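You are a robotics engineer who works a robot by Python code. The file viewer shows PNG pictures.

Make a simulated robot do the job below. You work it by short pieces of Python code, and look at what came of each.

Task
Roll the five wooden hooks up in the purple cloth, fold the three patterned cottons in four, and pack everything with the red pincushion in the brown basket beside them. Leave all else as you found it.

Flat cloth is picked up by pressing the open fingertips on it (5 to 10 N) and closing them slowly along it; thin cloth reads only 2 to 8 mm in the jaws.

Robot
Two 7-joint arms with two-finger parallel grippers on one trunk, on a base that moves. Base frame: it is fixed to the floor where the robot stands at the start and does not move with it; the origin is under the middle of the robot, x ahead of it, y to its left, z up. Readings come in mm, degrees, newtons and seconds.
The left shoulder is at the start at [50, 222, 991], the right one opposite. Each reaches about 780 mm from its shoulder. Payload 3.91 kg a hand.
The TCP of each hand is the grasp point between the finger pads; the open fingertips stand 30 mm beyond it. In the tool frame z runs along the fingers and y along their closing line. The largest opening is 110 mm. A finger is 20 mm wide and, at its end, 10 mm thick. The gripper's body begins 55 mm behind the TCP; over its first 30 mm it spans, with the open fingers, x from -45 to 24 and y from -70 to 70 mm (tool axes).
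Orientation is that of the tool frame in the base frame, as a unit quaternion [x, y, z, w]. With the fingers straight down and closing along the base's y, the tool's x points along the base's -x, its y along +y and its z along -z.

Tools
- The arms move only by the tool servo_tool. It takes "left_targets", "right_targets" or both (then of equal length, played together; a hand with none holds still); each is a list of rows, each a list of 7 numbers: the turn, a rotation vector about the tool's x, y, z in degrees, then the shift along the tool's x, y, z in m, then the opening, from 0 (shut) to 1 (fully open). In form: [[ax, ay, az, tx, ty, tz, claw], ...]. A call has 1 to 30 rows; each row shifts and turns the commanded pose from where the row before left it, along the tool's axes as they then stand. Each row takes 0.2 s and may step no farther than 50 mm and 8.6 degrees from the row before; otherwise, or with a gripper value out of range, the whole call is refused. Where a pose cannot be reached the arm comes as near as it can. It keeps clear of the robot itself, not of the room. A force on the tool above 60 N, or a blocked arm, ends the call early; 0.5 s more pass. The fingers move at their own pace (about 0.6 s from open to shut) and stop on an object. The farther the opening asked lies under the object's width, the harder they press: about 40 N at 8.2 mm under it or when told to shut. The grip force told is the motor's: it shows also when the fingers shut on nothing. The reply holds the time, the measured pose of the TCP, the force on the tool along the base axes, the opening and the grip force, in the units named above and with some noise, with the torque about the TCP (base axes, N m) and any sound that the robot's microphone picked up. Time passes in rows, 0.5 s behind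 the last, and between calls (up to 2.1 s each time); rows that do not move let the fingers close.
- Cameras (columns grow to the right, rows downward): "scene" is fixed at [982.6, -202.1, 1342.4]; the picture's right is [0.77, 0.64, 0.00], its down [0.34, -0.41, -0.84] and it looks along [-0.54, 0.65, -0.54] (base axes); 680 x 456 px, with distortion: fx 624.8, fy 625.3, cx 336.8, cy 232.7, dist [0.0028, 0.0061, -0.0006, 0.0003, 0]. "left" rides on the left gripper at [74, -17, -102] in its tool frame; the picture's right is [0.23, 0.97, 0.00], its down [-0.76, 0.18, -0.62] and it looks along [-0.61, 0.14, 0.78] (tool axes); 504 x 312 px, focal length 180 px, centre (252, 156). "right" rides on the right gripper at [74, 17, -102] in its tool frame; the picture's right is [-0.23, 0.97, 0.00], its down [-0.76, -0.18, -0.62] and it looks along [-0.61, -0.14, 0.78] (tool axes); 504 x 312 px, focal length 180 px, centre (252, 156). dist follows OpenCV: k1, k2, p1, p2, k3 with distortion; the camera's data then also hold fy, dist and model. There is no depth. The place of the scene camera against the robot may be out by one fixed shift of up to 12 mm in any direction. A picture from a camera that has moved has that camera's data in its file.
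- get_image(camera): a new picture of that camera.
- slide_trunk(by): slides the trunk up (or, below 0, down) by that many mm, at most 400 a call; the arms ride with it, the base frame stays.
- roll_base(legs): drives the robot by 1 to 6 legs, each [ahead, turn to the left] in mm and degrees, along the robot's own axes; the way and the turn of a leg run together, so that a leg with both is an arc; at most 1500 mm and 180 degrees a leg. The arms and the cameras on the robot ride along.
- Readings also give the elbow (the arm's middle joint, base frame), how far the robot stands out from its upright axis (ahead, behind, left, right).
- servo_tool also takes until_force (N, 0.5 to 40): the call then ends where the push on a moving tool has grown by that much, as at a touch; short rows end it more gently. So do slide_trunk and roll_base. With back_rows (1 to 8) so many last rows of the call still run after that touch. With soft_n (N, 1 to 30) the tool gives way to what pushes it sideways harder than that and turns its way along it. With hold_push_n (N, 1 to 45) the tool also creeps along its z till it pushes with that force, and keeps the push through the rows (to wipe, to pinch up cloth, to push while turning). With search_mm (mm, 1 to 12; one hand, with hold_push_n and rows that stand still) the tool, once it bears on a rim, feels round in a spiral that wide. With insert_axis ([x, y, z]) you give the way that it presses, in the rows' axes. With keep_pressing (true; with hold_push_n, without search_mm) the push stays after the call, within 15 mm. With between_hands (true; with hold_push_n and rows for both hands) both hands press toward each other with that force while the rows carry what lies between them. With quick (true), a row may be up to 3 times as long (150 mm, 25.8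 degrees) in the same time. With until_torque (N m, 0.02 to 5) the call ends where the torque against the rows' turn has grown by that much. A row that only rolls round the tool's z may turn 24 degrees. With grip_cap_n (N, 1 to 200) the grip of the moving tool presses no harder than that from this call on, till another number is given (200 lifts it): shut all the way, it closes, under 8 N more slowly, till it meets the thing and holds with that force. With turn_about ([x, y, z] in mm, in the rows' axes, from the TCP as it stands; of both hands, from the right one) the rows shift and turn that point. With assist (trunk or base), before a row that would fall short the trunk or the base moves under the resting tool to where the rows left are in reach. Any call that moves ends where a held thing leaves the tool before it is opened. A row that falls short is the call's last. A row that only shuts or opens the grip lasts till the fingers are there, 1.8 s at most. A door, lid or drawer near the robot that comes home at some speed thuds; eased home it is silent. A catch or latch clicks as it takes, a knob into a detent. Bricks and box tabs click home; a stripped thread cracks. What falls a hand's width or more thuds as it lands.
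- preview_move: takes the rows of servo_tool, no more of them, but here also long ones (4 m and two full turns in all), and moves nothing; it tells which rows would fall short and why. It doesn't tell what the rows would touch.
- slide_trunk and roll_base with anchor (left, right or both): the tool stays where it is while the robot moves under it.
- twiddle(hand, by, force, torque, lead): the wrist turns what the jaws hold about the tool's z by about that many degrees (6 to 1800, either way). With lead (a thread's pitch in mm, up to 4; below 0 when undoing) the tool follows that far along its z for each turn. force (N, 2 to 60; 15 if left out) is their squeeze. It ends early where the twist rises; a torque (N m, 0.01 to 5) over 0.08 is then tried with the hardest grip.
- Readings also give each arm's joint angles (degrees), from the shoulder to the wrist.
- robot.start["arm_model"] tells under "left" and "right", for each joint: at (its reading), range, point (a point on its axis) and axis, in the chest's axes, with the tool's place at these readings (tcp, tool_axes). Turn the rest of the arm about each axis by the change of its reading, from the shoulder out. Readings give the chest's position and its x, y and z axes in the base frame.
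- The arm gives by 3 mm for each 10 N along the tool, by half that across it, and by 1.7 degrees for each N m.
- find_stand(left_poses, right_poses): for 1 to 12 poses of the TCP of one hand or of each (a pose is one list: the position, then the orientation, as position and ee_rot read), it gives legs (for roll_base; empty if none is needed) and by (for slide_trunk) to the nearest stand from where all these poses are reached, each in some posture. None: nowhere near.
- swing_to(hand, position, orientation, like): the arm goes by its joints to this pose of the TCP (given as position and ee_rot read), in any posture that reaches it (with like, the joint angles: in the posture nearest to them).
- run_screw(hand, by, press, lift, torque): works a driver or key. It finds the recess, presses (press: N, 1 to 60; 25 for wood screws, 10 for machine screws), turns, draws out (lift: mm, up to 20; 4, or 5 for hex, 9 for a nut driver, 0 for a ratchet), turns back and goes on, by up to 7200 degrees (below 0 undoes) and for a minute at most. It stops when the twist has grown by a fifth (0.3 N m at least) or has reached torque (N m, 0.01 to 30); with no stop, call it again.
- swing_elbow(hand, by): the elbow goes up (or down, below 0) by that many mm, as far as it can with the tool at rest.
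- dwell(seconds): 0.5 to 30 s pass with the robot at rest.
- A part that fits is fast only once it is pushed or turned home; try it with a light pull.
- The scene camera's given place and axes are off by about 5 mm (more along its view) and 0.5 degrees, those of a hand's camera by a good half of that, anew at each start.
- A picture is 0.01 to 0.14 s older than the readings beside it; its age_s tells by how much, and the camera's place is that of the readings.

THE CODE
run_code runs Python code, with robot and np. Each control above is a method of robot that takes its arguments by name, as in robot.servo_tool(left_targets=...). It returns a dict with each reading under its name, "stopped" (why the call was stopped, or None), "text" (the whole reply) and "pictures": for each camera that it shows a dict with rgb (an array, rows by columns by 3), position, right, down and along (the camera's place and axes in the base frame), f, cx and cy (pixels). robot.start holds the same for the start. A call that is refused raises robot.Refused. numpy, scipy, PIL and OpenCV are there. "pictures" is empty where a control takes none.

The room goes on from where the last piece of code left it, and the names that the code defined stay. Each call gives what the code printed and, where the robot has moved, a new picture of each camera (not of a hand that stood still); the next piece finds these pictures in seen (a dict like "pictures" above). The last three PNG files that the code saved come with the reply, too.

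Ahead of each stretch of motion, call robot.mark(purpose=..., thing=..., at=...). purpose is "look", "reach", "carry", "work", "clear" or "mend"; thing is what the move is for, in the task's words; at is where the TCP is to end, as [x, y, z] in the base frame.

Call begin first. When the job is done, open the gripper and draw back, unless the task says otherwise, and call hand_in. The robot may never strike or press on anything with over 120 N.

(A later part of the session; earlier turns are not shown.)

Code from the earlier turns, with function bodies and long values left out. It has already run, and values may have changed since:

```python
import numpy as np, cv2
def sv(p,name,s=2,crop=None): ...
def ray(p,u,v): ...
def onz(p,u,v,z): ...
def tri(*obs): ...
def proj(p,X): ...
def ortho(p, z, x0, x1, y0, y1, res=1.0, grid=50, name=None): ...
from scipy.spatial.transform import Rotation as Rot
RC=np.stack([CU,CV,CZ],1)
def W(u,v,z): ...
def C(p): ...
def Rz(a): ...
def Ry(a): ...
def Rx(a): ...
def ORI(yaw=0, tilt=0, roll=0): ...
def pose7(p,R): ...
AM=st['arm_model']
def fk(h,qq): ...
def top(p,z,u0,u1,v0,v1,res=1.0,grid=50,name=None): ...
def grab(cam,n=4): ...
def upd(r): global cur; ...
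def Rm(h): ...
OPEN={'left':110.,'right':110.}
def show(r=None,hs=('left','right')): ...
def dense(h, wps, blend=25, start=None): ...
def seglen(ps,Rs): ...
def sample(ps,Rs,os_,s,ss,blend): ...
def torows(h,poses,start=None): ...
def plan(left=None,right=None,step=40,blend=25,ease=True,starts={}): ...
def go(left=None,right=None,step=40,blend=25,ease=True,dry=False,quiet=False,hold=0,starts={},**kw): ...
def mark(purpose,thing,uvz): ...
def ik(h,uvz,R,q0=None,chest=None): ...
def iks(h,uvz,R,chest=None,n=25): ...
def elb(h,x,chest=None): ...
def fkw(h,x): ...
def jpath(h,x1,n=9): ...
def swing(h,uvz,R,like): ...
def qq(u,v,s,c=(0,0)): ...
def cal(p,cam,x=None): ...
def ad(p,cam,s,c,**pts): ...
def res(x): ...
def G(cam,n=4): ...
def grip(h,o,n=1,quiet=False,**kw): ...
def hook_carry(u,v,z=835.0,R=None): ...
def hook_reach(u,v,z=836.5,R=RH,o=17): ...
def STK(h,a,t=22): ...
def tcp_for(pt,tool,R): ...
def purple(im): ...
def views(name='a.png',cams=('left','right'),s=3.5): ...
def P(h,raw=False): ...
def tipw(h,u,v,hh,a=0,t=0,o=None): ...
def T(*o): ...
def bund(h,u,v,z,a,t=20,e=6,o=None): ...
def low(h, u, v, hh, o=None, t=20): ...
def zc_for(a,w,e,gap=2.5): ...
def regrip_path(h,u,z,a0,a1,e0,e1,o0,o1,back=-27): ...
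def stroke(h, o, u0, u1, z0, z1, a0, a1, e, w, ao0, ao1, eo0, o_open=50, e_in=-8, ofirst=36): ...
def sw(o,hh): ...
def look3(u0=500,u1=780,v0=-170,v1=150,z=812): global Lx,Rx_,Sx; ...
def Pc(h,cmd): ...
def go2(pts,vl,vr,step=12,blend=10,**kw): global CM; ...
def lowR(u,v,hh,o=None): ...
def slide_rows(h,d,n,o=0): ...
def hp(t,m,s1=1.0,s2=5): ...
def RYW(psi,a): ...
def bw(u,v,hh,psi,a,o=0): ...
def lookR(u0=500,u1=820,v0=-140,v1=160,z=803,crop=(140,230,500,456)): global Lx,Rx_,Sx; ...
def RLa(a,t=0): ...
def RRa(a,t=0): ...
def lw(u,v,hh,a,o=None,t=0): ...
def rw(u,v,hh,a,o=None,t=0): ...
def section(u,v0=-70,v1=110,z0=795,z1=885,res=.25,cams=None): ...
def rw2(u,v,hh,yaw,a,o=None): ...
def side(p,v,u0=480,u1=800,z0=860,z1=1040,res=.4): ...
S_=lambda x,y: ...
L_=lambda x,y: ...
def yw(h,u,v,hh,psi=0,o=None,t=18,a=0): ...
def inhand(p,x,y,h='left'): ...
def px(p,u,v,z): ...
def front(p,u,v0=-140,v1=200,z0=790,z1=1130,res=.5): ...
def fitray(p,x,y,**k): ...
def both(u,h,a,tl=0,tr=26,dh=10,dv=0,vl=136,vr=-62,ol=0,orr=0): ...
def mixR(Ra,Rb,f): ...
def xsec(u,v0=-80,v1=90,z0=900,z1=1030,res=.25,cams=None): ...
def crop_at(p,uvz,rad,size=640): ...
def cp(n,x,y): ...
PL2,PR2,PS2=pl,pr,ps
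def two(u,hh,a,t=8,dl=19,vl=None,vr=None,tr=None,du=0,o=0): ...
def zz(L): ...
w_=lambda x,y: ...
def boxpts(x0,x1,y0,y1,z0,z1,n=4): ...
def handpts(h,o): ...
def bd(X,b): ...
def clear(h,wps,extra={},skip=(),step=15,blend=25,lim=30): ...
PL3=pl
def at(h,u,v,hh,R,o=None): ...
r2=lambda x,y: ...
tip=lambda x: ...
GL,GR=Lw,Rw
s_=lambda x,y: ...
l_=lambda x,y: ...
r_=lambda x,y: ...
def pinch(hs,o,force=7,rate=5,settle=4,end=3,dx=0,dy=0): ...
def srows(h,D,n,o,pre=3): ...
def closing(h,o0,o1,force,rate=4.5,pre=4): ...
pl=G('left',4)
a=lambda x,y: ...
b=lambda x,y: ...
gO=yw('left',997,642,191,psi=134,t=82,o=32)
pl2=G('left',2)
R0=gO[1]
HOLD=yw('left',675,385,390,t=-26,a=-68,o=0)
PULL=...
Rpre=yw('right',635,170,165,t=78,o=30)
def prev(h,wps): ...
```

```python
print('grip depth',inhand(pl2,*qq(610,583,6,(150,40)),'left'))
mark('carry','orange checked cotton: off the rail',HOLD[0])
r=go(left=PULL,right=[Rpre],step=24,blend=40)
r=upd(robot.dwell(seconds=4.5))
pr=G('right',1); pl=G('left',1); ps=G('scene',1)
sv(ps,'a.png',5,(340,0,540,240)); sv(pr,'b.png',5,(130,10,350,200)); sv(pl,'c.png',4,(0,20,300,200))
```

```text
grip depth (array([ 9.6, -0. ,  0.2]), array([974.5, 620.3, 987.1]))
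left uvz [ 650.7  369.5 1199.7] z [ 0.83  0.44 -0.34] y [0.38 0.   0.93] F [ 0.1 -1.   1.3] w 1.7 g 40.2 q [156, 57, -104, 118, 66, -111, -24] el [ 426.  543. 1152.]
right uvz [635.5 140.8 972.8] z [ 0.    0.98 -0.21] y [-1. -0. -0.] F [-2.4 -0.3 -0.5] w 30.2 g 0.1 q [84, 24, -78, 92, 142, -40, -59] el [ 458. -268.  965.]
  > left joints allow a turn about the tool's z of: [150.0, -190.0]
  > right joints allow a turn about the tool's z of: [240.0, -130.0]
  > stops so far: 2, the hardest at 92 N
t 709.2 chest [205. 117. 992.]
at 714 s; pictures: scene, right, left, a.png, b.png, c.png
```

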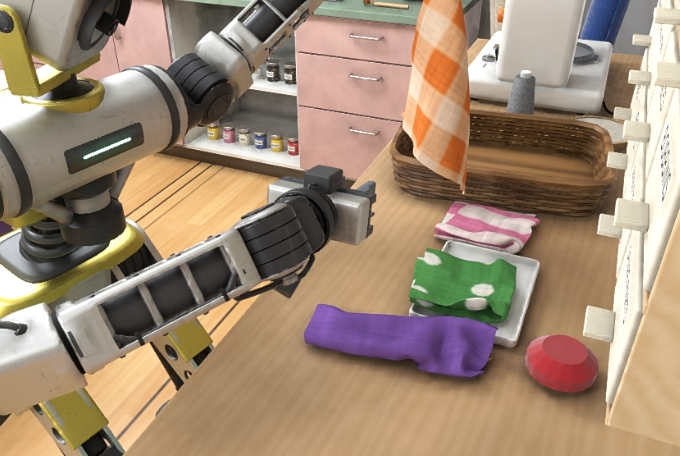

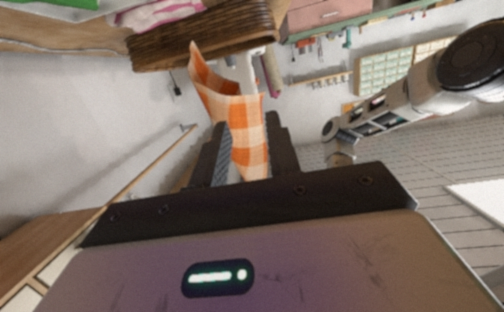

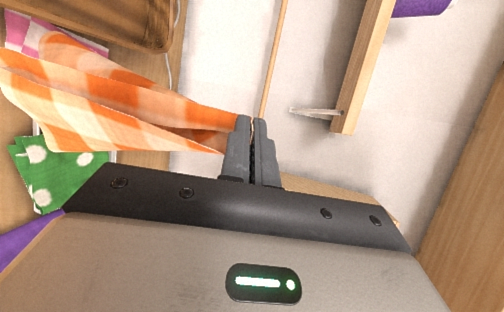

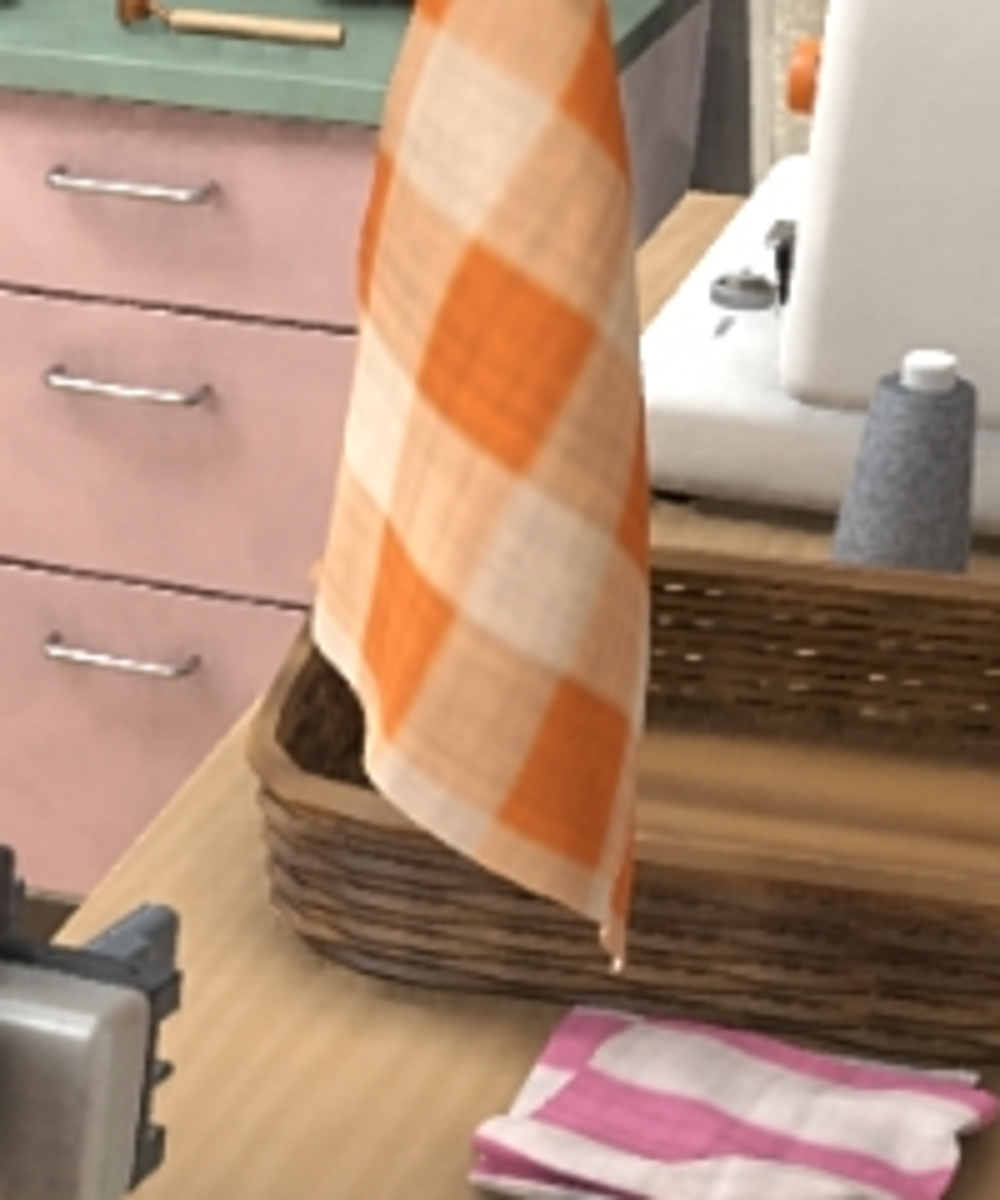

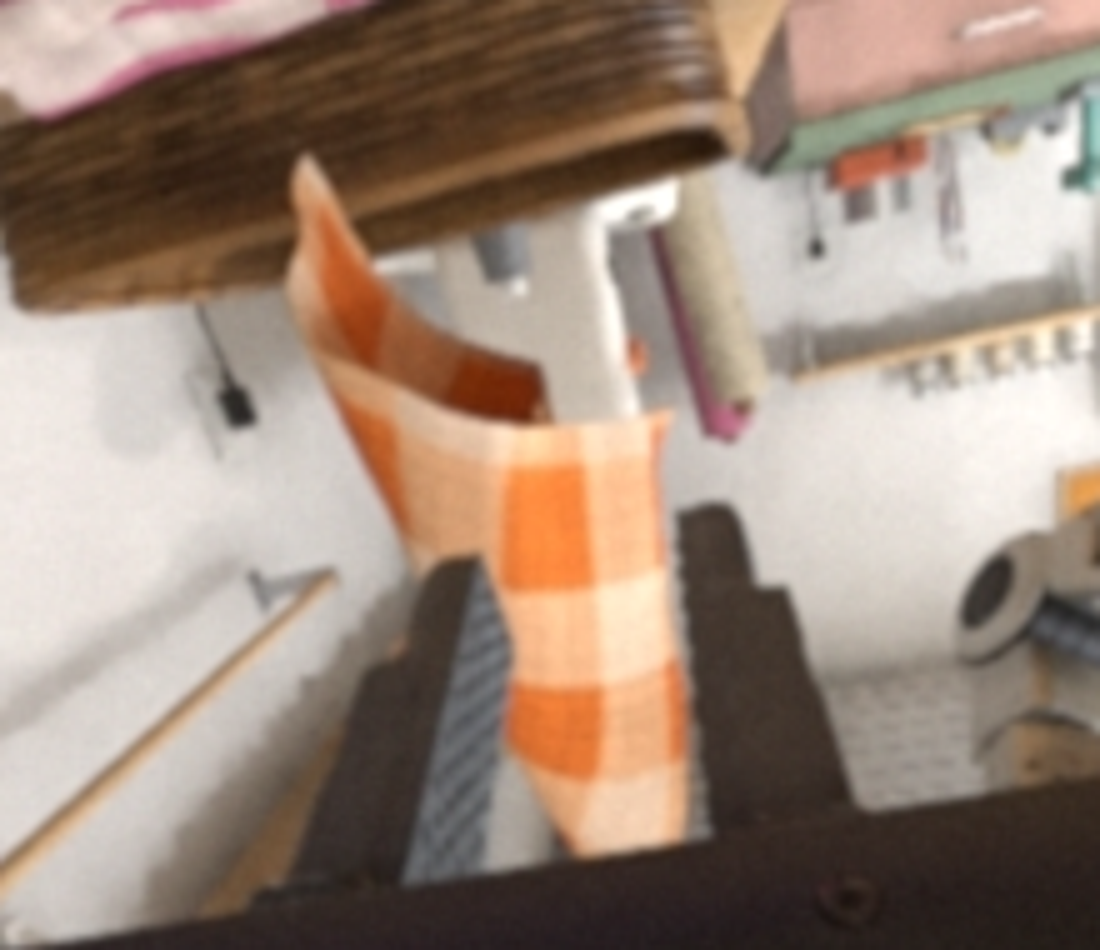

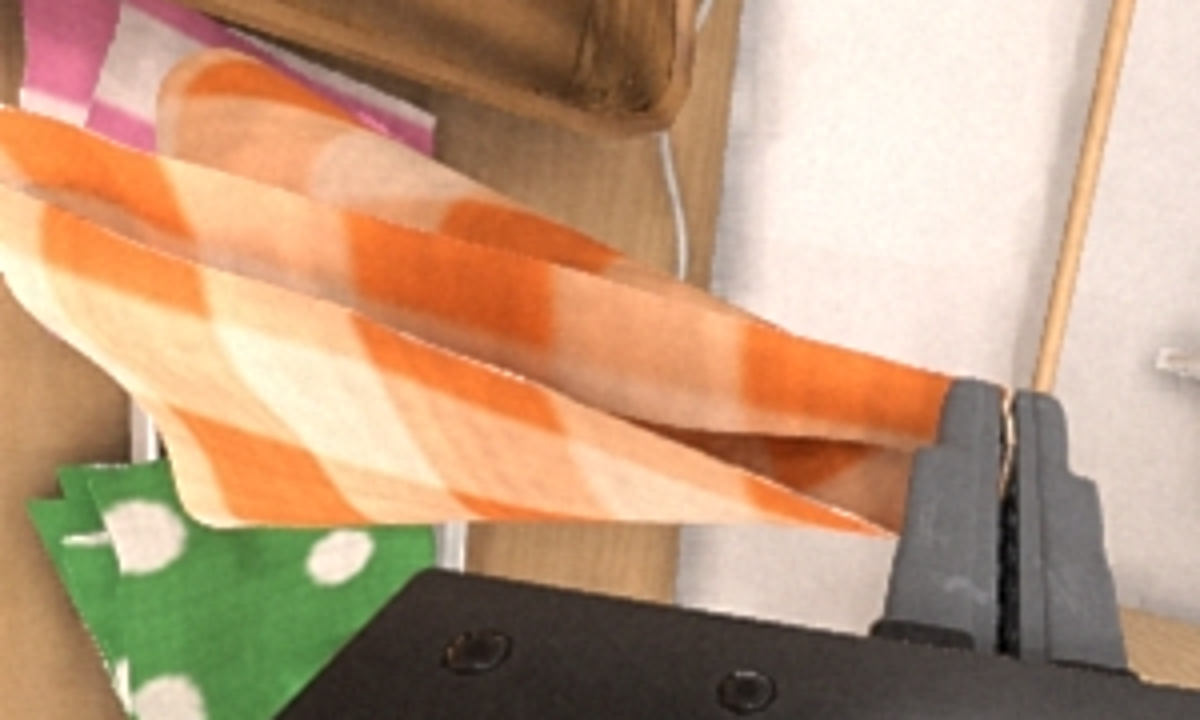

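```python
s_=lambda x,y:(ps,)+qq(x,y,5,(340,0)); r_=lambda x,y:(pr,)+qq(x,y,5,(130,10)); l_=lambda x,y:(pl,)+qq(x,y,4,(0,20))
print('B',T(s_(312,575),r_(671,412)))
print('diag',T(s_(617,970),r_(305,157)))
print('edge pts',T(s_(362,645),r_(583,463)),T(s_(388,738),r_(505,468)),T(s_(497,815),r_(398,432)))
print('with left',T(s_(388,738),r_(505,468),l_(222,512)),T(s_(362,645),r_(583,463),l_(170,407)))
print('left only',T(s_(388,520),r_(595,590),l_(300,432)))
for v in (380,400,420,440): print(v,fitray(*r_(540,365),v=v),fitray(*r_(671,412),v=v),fitray(*l_(0,105),v=v),fitray(*l_(0,185),v=v))
sv(pl,'a.png',3)
```

```text
B (array([619.8, 397.2, 973.7]), [0.1, 0.1])
diag (array([728.1, 390.7, 863.1]), [0.2, 0.2])
edge pts (array([652. , 344.6, 976.7]), [0.0, 0.0]) (array([671.8, 307.4, 966.8]), [0.3, 0.3]) (array([703. , 310.5, 948.9]), [1.8, 1.8])
with left (array([671. , 309.1, 966.1]), [0.6, 1.4, 1.6]) (array([652.6, 342.4, 977.1]), [0.4, 1.1, 0.9])
left only (array([ 657.7,  342.6, 1018.4]), [2.3, 2.8, 1.7])
380 [663.4 380.  945.2] [619.7 380.  971.4] [ 475.1  380.  1381.2] [ 1714.3   380.  -1896.8]
400 [666.1 400.  946.4] [619.9 400.  974.1] [ 602.6  400.  1046.1] [-979.   400.  5229.9]
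420 [668.8 420.  947.6] [620.1 420.  976.8] [730.2 420.  711. ] [-3672.3   420.  12356.6]
440 [671.6 440.  948.8] [620.4 440.  979.4] [857.7 440.  375.9] [-6365.6   440.  19483.3]
at 714 s; pictures: a.png
```

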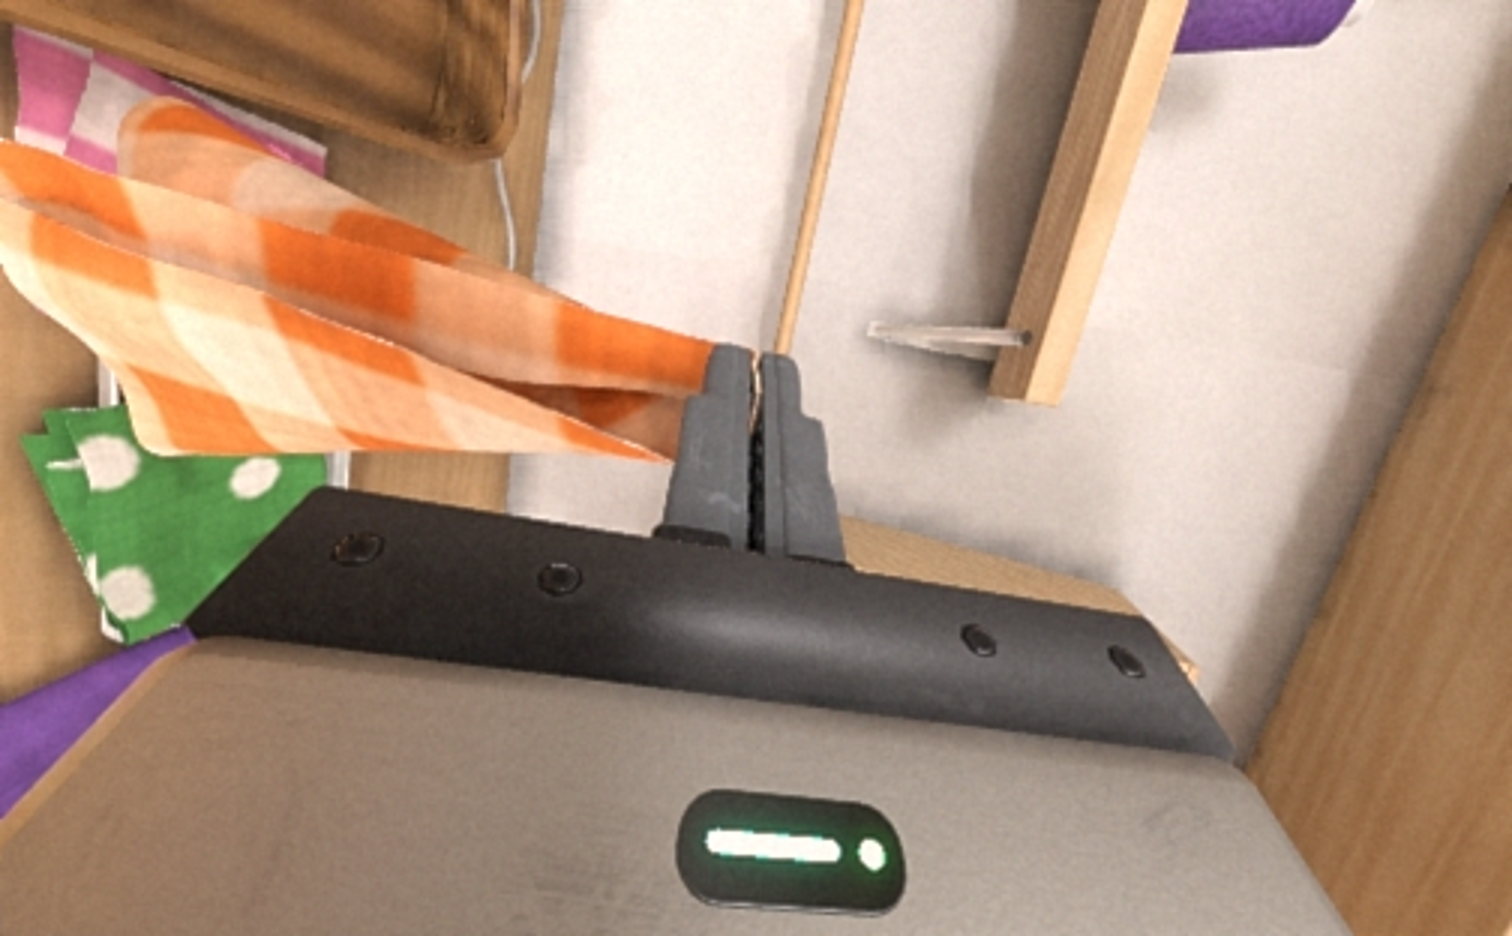

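```python
def HZ(yaw,pitch=0,roll=0):
    # fingers along yaw (pitch>0 down); roll 0 = camera on top, roll -90 = camera to the left
    z=np.array([np.cos(np.radians(yaw))*np.cos(np.radians(pitch)),np.sin(np.radians(yaw))*np.cos(np.radians(pitch)),-np.sin(np.radians(pitch))])
    x=np.array([0,0,1.])-z*z[2];x/=np.linalg.norm(x);y=np.cross(z,x)
    return RC@np.stack([x,y,z],1)@Rz(roll)
print((RC.T@HZ(28,20,-80)).round(2),(RC.T@Rm('left')).round(2))
for yaw,pitch,v in [(50,5,420),(60,5,430),(70,0,440),(60,-10,430)]:
    w=at('left',685,v,392,HZ(yaw,pitch),0); q,e=ik('left',w[0],w[1],q0=[156,57,-104,118,66,-111,50]); print(yaw,pitch,q,e,fkw('left',q)[2][[3,5]].round(0).tolist())
    go(left=[w],step=25,dry=True)
```

```text
[[-0.41  0.38  0.83]
 [ 0.9   0.    0.44]
 [ 0.16  0.93 -0.34]] [[-0.41  0.38  0.83]
 [ 0.9   0.    0.44]
 [ 0.17  0.93 -0.34]]
50 5 [ 170.   42. -138.  118.   59. -111.  -84.] 0.0 [[394.0, 497.0, 1216.0], [544.0, 250.0, 1212.0]]
19 rows: every row is in reach
60 5 [ 168.   35. -143.  112.   63. -114.  -80.] 0.0 [[401.0, 466.0, 1234.0], [575.0, 238.0, 1210.0]]
19 rows: every row is in reach
70 0 [ 165.   30. -147.  105.   63. -115.  -78.] 22.3 [[413.0, 442.0, 1242.0], [610.0, 234.0, 1209.0]]
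20 rows: left hand would fall short: row 18, 19 (row 18: joint 3, 6 at its end (1 is at the shoulder); short by 2.0 mm and 3.0 degrees; another posture of the arm reaches the last pose; with assist the robot looks for a place from which the rows are in reach)
60 -10 [ 166.   36. -147.  118.   49. -115.  -77.] 16.5 [[410.0, 470.0, 1228.0], [578.0, 244.0, 1164.0]]
21 rows: every row is in reach
at 714 s; pictures: scene
```

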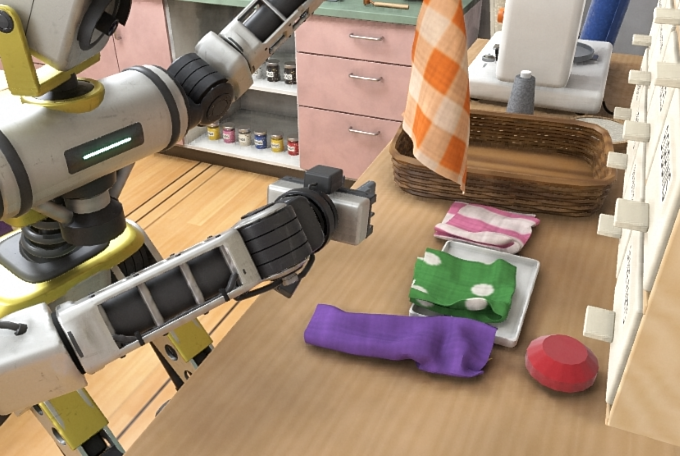

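```python
H2=at('left',692,402,390,HZ(57,4),0)
go(left=[H2],step=25,dry=True)
prev('right',[yw('right',655,365,160,psi=-32,t=86)])
mark('work','orange checked cotton: turn its corner to the right hand',H2[0])
r=go(left=[H2],step=25)
r=upd(robot.dwell(seconds=2.5))
pr=G('right',1); pl=G('left',1); ps=G('scene',1)
sv(ps,'a.png',5,(340,0,540,240)); sv(pr,'b.png',5,(130,10,350,200)); sv(pl,'c.png',3)
```

```text
19 rows: every row is in reach
right every row is in reach
left uvz [ 676.1  376.9 1193.7] z [ 0.55  0.83 -0.07] y [ 0.84 -0.55 -0.  ] F [1.4 0.1 2.6] w 1.7 g 40.1 q [164, 35, -137, 112, 62, -116, -79] el [ 417.  460. 1231.]
  > left joints allow a turn about the tool's z of: [90.0, -250.0]
  > stops so far: 2, the hardest at 92 N
t 718.2 chest [205. 117. 993.]
at 721 s; pictures: scene, left, a.png, b.png, c.png
```

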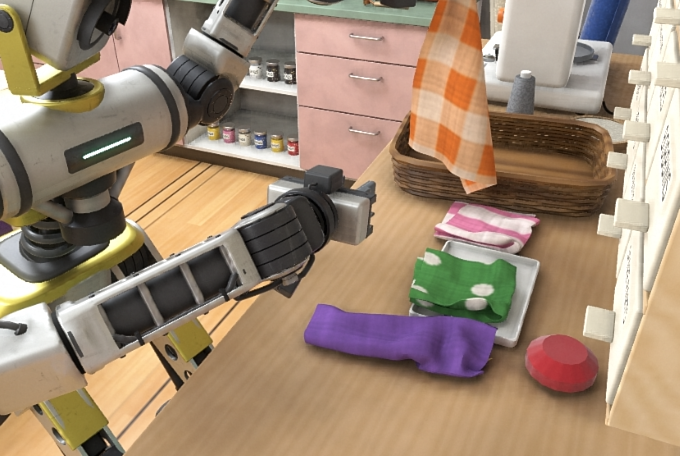

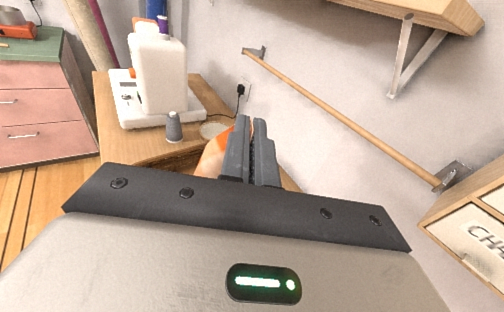

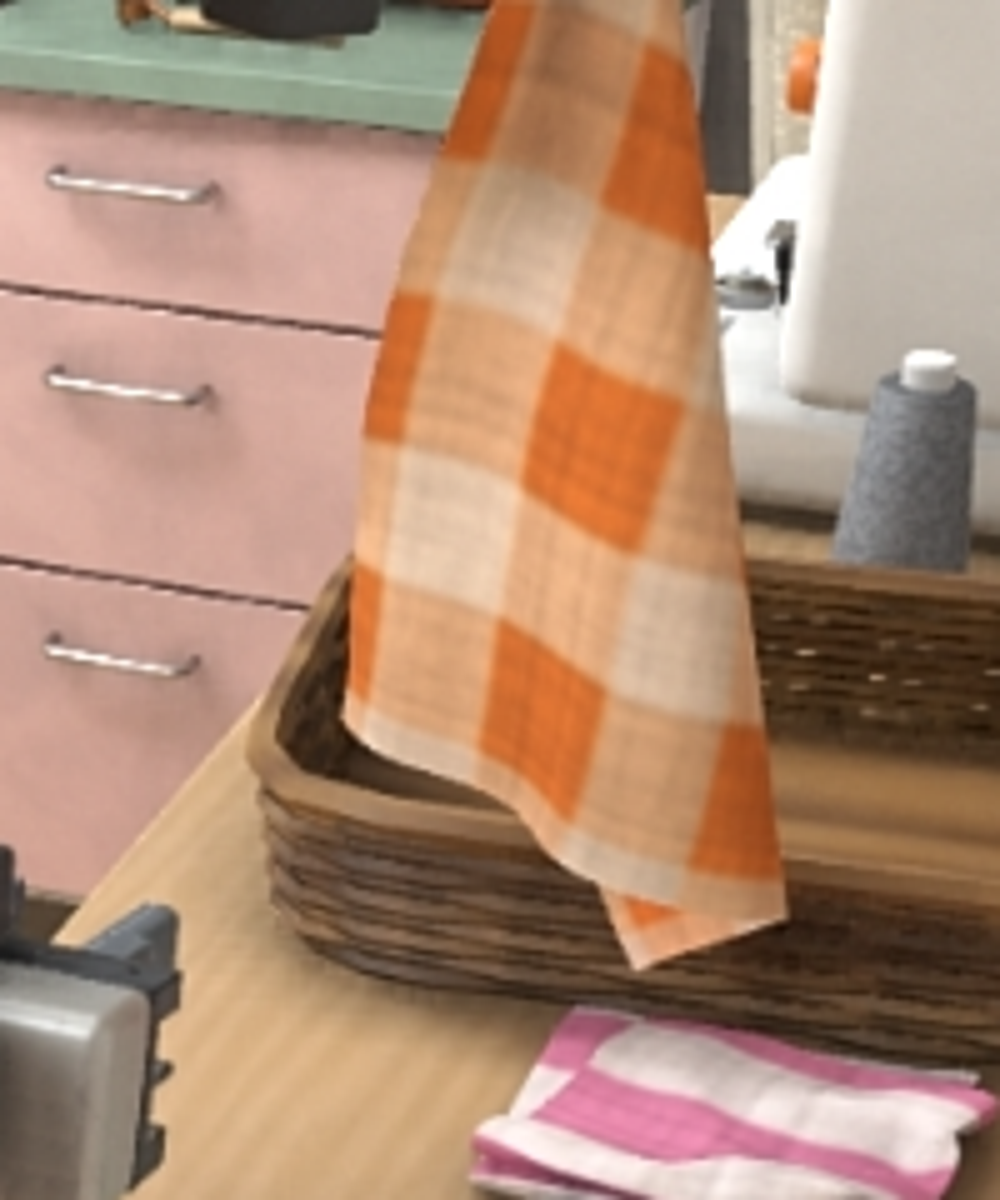

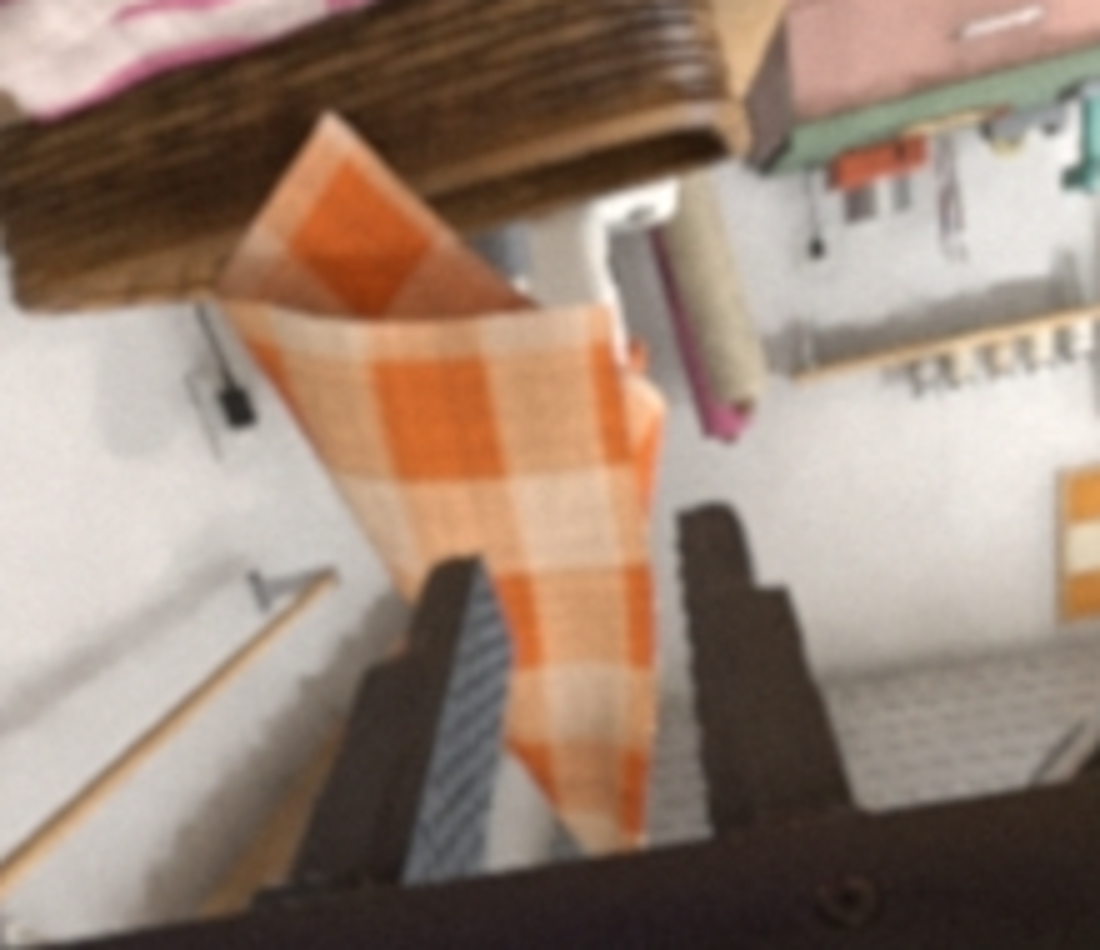

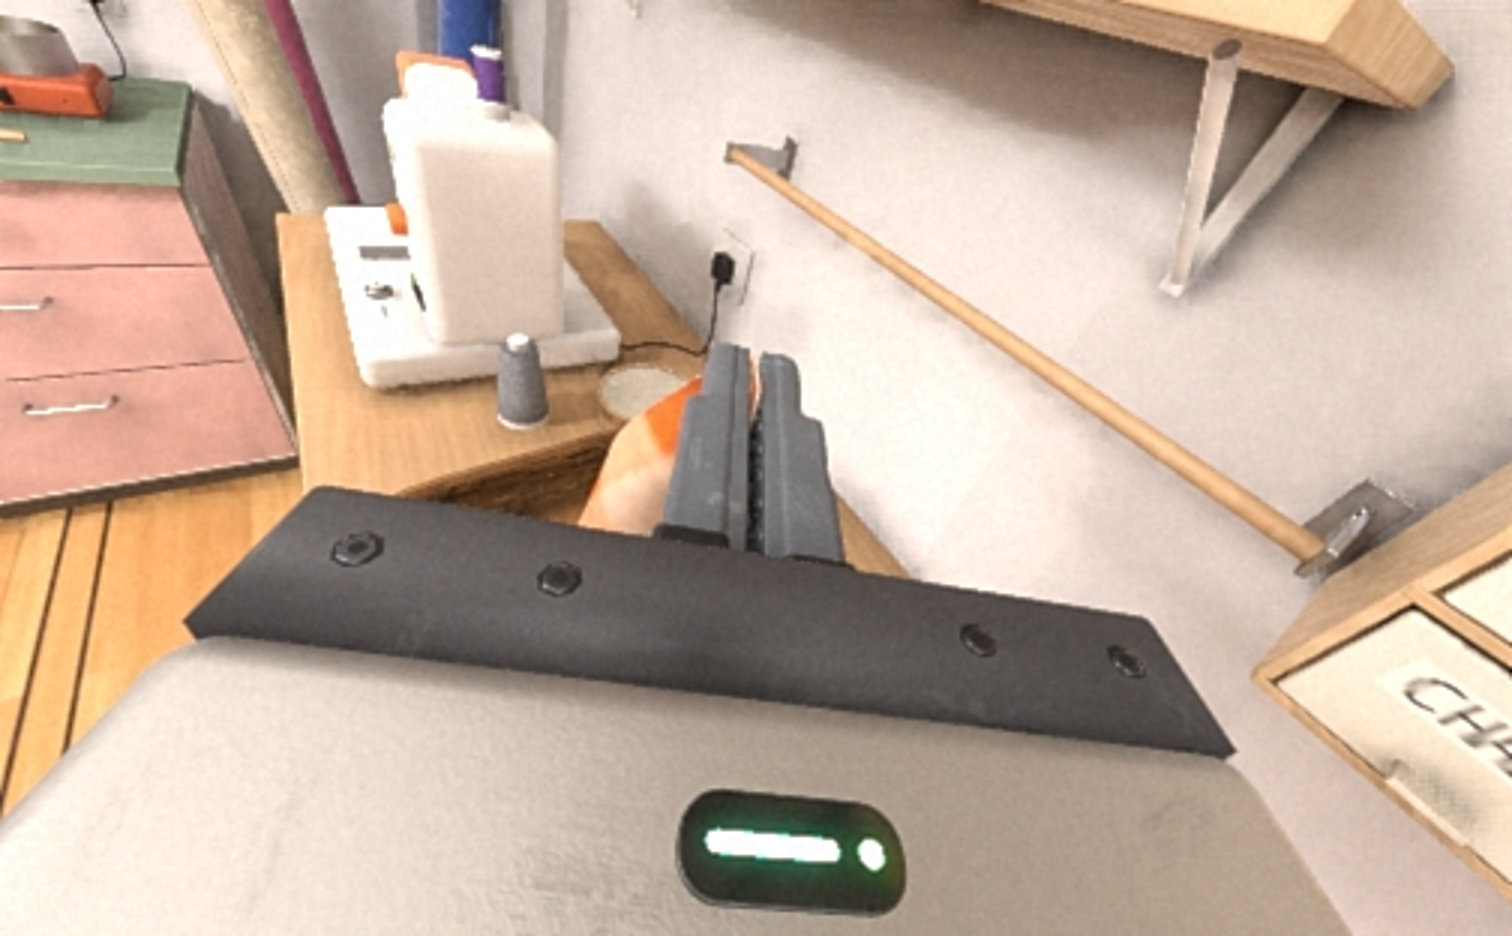

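```python
s_=lambda x,y:(ps,)+qq(x,y,5,(340,0)); r_=lambda x,y:(pr,)+qq(x,y,5,(130,10))
print('B',T(s_(342,718),r_(607,305)))
print('grid',T(s_(348,688),r_(613,340)),T(s_(367,703),r_(590,343)),T(s_(478,748),r_(485,358)),T(s_(572,822),r_(372,363)))
print('up',T(s_(357,565),r_(637,462)),T(s_(382,577),r_(608,465)),T(s_(362,437),r_(650,567)))
print('diag',T(s_(641,970),r_(328,113)),'far',T(s_(789,917),r_(216,298)))
for v in (400,420,440,460): print(v,fitray(*r_(640,375),v=v),fitray(*r_(665,410),v=v))
```

```text
B (array([635. , 389.5, 931.7]), [0.7, 0.7])
grid (array([636., 388., 943.]), [0.1, 0.1]) (array([644. , 382. , 941.9]), [0.1, 0.1]) (array([681.6, 373. , 937.9]), [0.5, 0.5]) (array([716.3, 352.1, 929.9]), [1.0, 1.0])
up (array([637. , 381.8, 986.1]), [1.3, 1.3]) (array([647. , 377.8, 984.7]), [0.3, 0.3]) (array([ 638.8,  375.9, 1026.8]), [0.0, 0.0])
diag (array([727.7, 431.3, 843.9]), [1.6, 1.6]) far (array([776.9, 386.5, 896.1]), [2.4, 2.4])
400 [629.  400.  958.2] [622.1 400.  972.8]
420 [629.8 420.  960. ] [622.4 420.  975.5]
440 [630.5 440.  961.8] [622.7 440.  978.1]
460 [631.2 460.  963.7] [623.1 460.  980.7]
at 721 s; pictures: none, as the robot has not moved
```

```python
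for yaw in (50,42,35,28):
    d=np.array([np.cos(np.radians(yaw)),np.sin(np.radians(yaw))])
    g=yw('right',635+14*d[0]+4*d[1]*-1,389.5+14*d[1]+4*d[0],141,psi=yaw-90,t=84)
    pre=yw('right',635-45*d[0],389.5-45*d[1],146,psi=yaw-90,t=84)
    print(yaw,ik('right',g[0],g[1]),end=' ');prev('right',[pre,g])
for roll in (45,80):
    w=at('left',692,402,390,HZ(57,4,roll),0); go(left=[w],step=25,dry=True)
```

```text
50 (array([ 112.,  -23., -117.,   85.,  164.,   40.,  -38.]), 41.2) right right hand would fall short: row 2 (row 2: the arm would meet the robot's body; short by 7.0 mm and 0.0 degrees; another posture of the arm reaches the last pose; with assist the robot looks for a place from which the rows are in reach)
42 (array([  54.,  -23.,  -78.,   88.,  164.,   52., -120.]), 31.2) right right hand would fall short: row 2 (row 2: the arm would meet the robot's body; short by 40.0 mm and 0.0 degrees; another posture of the arm reaches the last pose; with assist the robot looks for a place from which the rows are in reach)
35 (array([  58.,  -23.,  -81.,   89.,  164.,   59., -114.]), 33.1) right right hand would fall short: row 1, 2 (row 1: the arm would meet the robot's body; short by 10.0 mm and 3.0 degrees; no clear posture reaches the last pose from here; it does with the tool turned by [-8.0, 7.0, 11.0] degrees about the base axes; with assist the robot looks for a place from which the rows are in reach)
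28 (array([  62.,  -23.,  -84.,   90.,  164.,   66., -109.]), 45.6) right right hand would fall short: row 1, 2 (row 1: the arm would meet the robot's body; short by 26.0 mm and 7.0 degrees; no clear posture reaches the last pose from here; it does with the tool turned by [1.0, 1.0, 15.0] degrees about the base axes; with assist the robot looks for a place from which the rows are in reach)
11 rows: every row is in reach
19 rows: every row is in reach
at 723 s; pictures: scene
```

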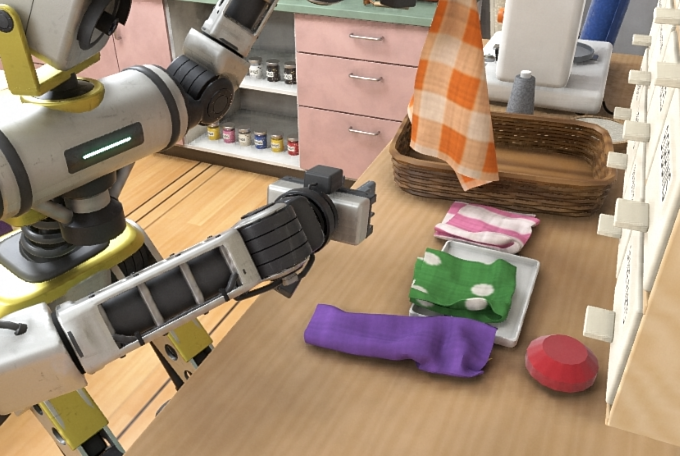

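```python
ps=G('scene',1); pl=G('left',1); pr=G('right',1)
sv(ps,'s.png',2); sv(pl,'l.png',2); sv(pr,'r.png',2)
show()
```

```text
left uvz [ 675.8  377.2 1193.7] z [ 0.54  0.84 -0.07] y [ 0.84 -0.55  0.  ] F [1.5 0.4 2.6] w 1.7 g 39.7 q [164, 35, -137, 112, 62, -116, -79] el [ 417.  461. 1231.]
right uvz [635.2 140.8 972.8] z [ 0.    0.98 -0.21] y [-1. -0. -0.] F [-1.9 -0.3 -0.5] w 30.2 g 0.0 q [84, 24, -78, 93, 142, -40, -59] el [ 458. -268.  965.]
  > stops so far: 2, the hardest at 92 N
t 720.8 chest [205. 117. 993.]
at 723 s; pictures: s.png, l.png, r.png
```

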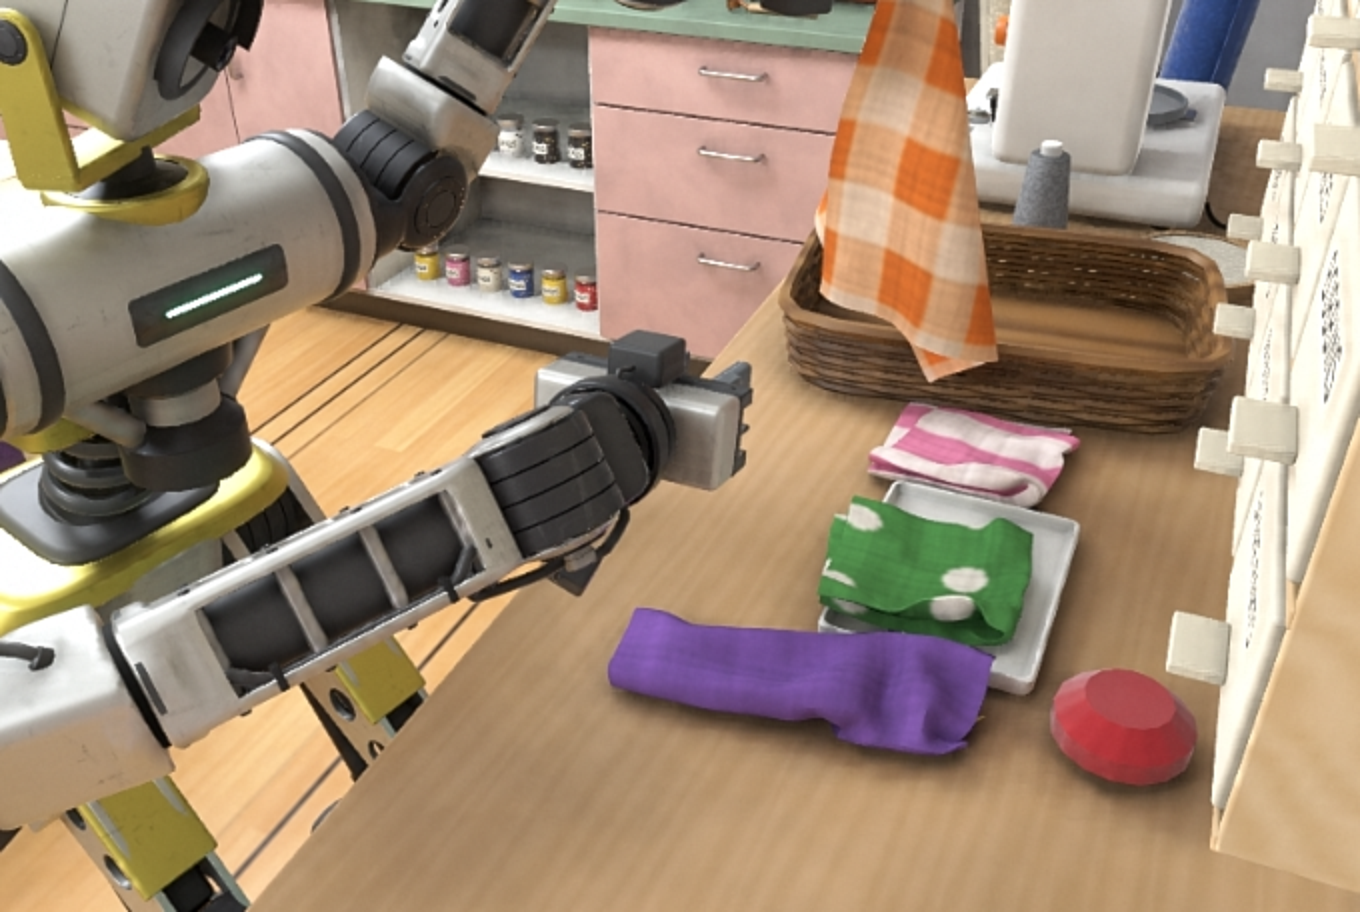

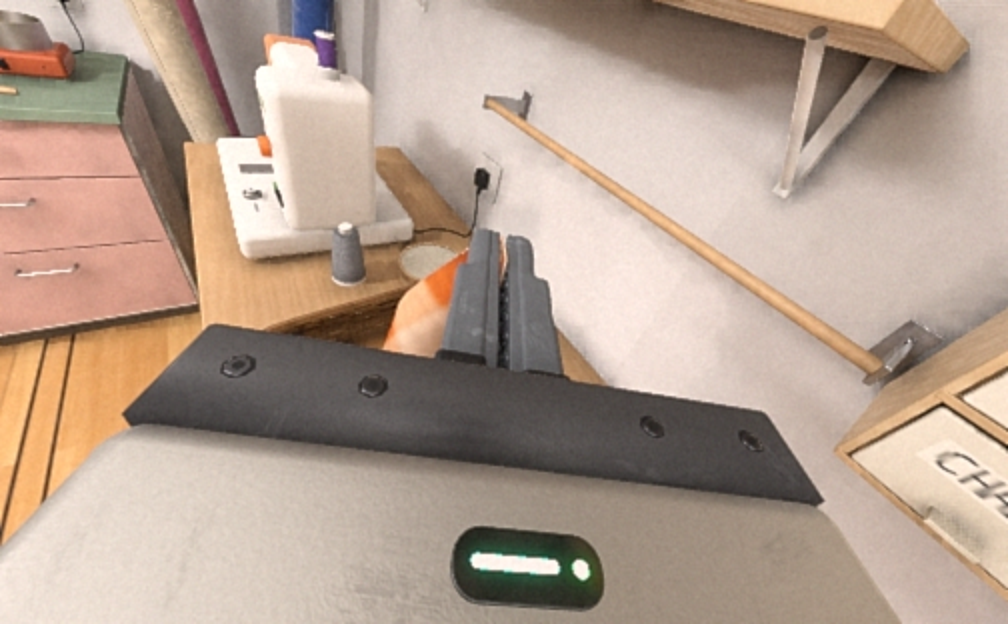

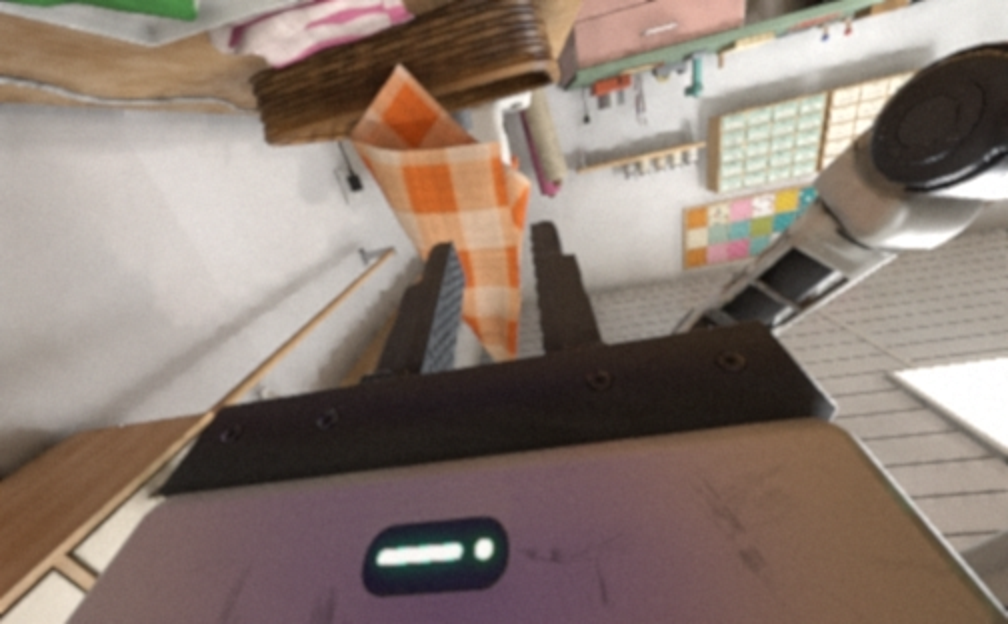

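```python
print(AM['left']['range']); print(AM['right']['range'])
def HP(psi,p):
    return RC@Rz(psi)@Ry(p)@RC.T@HZ(0,0,0)
print((RC.T@HP(57,4)).round(2)); print((RC.T@Rm('left')).round(2))
for tip in [(690,400,390),(640,350,390),(600,300,380),(600,400,380)]:
  for psi in (90,120,140):
    for p in (30,50,70,90):
        w=at('left',*tip,HP(psi,p))
        print(tip,psi,p,ik('left',w[0],w[1]))
```

```text
[[-66.0, 170.0], [-23.0, 147.0], [-147.0, 147.0], [2.0, 144.0], [-164.0, 164.0], [-115.0, 115.0], [-172.0, 172.0]]
[[-66.0, 170.0], [-23.0, 147.0], [-147.0, 147.0], [2.0, 144.0], [-164.0, 164.0], [-115.0, 115.0], [-172.0, 172.0]]
[[ 0.04  0.84  0.54]
 [ 0.06 -0.54  0.84]
 [ 1.    0.   -0.07]]
[[ 0.04  0.84  0.54]
 [ 0.06 -0.55  0.84]
 [ 1.    0.   -0.07]]
(690, 400, 390) 90 30 (array([ 157.,   18., -147.,   73.,   95., -115.,  -76.]), 49.5)
(690, 400, 390) 90 50 (array([ 159.,   21., -147.,   64.,  109., -115.,  -77.]), 38.0)
(690, 400, 390) 90 70 (array([ 160.,   25., -147.,   57.,  122., -115.,  -77.]), 35.8)
(690, 400, 390) 90 90 (array([ 160.,   31., -147.,   51.,  136., -115.,  -76.]), 34.4)
(690, 400, 390) 120 30 (array([ 144.,   19., -147.,   53.,   92., -115.,  -67.]), 160.3)
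(690, 400, 390) 120 50 (array([ 154.,   24., -147.,   63.,  113., -115.,  -49.]), 119.1)
(690, 400, 390) 120 70 (array([ 158.,   27., -147.,   58.,  126., -115.,  -46.]), 76.5)
(690, 400, 390) 120 90 (array([ 160.,   31., -147.,   51.,  136., -115.,  -46.]), 34.4)
(690, 400, 390) 140 30 (array([ 146.,   25., -147.,   65.,  110., -115.,  -33.]), 223.9)
(690, 400, 390) 140 50 (array([ 152.,   27., -147.,   64.,  123., -115.,  -25.]), 160.6)
(690, 400, 390) 140 70 (array([ 157.,   29., -147.,   59.,  130., -115.,  -24.]), 97.2)
(690, 400, 390) 140 90 (array([ 160.,   31., -147.,   51.,  136., -115.,  -26.]), 34.4)
(640, 350, 390) 90 30 (array([ 166.,   12., -147.,   86.,  109., -115.,  -65.]), 60.8)
(640, 350, 390) 90 50 (array([ 167.,   17., -147.,   77.,  120., -115.,  -66.]), 44.9)
(640, 350, 390) 90 70 (array([ 167.,   23., -147.,   69.,  132., -115.,  -66.]), 33.8)
(640, 350, 390) 90 90 (array([ 168.,   29., -147.,   62.,  144., -115.,  -65.]), 21.1)
(640, 350, 390) 120 30 (array([ 159.,   16., -147.,   85.,  120., -115.,  -36.]), 169.0)
(640, 350, 390) 120 50 (array([ 162.,   20., -147.,   77.,  128., -115.,  -34.]), 119.2)
(640, 350, 390) 120 70 (array([ 165.,   24., -147.,   70.,  136., -115.,  -34.]), 70.3)
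(640, 350, 390) 120 90 (array([ 168.,   29., -147.,   62.,  144., -115.,  -35.]), 21.1)
(640, 350, 390) 140 30 (array([ 155.,   20., -147.,   86.,  137., -115.,   -7.]), 215.9)
(640, 350, 390) 140 50 (array([ 159.,   24., -147.,   77.,  138., -115.,  -11.]), 151.9)
(640, 350, 390) 140 70 (array([ 164.,   26., -147.,   70.,  140., -115.,  -13.]), 86.8)
(640, 350, 390) 140 90 (array([ 168.,   29., -147.,   62.,  144., -115.,  -15.]), 21.1)
(600, 300, 380) 90 30 (array([ 170.,    4., -147.,   91.,  122., -115.,  -58.]), 54.9)
(600, 300, 380) 90 50 (array([ 170.,   10., -147.,   81.,  131., -115.,  -59.]), 39.2)
(600, 300, 380) 90 70 (array([ 170.,   17., -147.,   73.,  141., -115.,  -59.]), 24.1)
(600, 300, 380) 90 90 (array([ 170.,   27., -143.,   69.,  149., -115.,  -56.]), 7.5)
(600, 300, 380) 120 30 (array([ 164.,    8., -147.,   93.,  136., -115.,  -26.]), 155.1)
(600, 300, 380) 120 50 (array([ 166.,   14., -147.,   84.,  140., -115.,  -26.]), 105.8)
(600, 300, 380) 120 70 (array([ 169.,   20., -147.,   76.,  146., -115.,  -27.]), 54.6)
(600, 300, 380) 120 90 (array([ 170.,   27., -143.,   69.,  149., -115.,  -26.]), 7.5)
(600, 300, 380) 140 30 (array([ 158.,   15., -147.,   92.,  151., -115.,    1.]), 192.7)
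(600, 300, 380) 140 50 (array([ 163.,   19., -147.,   84.,  150., -115.,   -2.]), 131.7)
(600, 300, 380) 140 70 (array([ 167.,   22., -147.,   76.,  150., -115.,   -5.]), 67.6)
(600, 300, 380) 140 90 (array([ 170.,   27., -143.,   69.,  149., -115.,   -6.]), 7.5)
(600, 400, 380) 90 30 (array([ 170.,   20., -147.,   96.,  107., -115.,  -61.]), 72.2)
(600, 400, 380) 90 50 (array([ 170.,   25., -147.,   85.,  116., -115.,  -64.]), 58.0)
(600, 400, 380) 90 70 (array([ 170.,   30., -147.,   75.,  127., -115.,  -66.]), 51.7)
(600, 400, 380) 90 90 (array([ 170.,   36., -147.,   67.,  139., -115.,  -66.]), 46.0)
(600, 400, 380) 120 30 (array([ 164.,   21., -147.,   96.,  122., -115.,  -30.]), 172.0)
(600, 400, 380) 120 50 (array([ 167.,   27., -147.,   87.,  126., -115.,  -31.]), 124.1)
(600, 400, 380) 120 70 (array([ 170.,   32., -147.,   79.,  132., -115.,  -33.]), 78.6)
(600, 400, 380) 120 90 (array([ 170.,   36., -147.,   67.,  139., -115.,  -36.]), 46.0)
(600, 400, 380) 140 30 (array([ 159.,   26., -147.,   96.,  138., -115.,   -3.]), 215.3)
(600, 400, 380) 140 50 (array([ 164.,   30., -147.,   86.,  135., -115.,   -8.]), 155.4)
(600, 400, 380) 140 70 (array([ 170.,   35., -147.,   80.,  136., -115.,  -11.]), 94.1)
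(600, 400, 380) 140 90 (array([ 170.,   36., -147.,   67.,  139., -115.,  -16.]), 46.0)
at 723 s; pictures: none, as the robot has not moved
```

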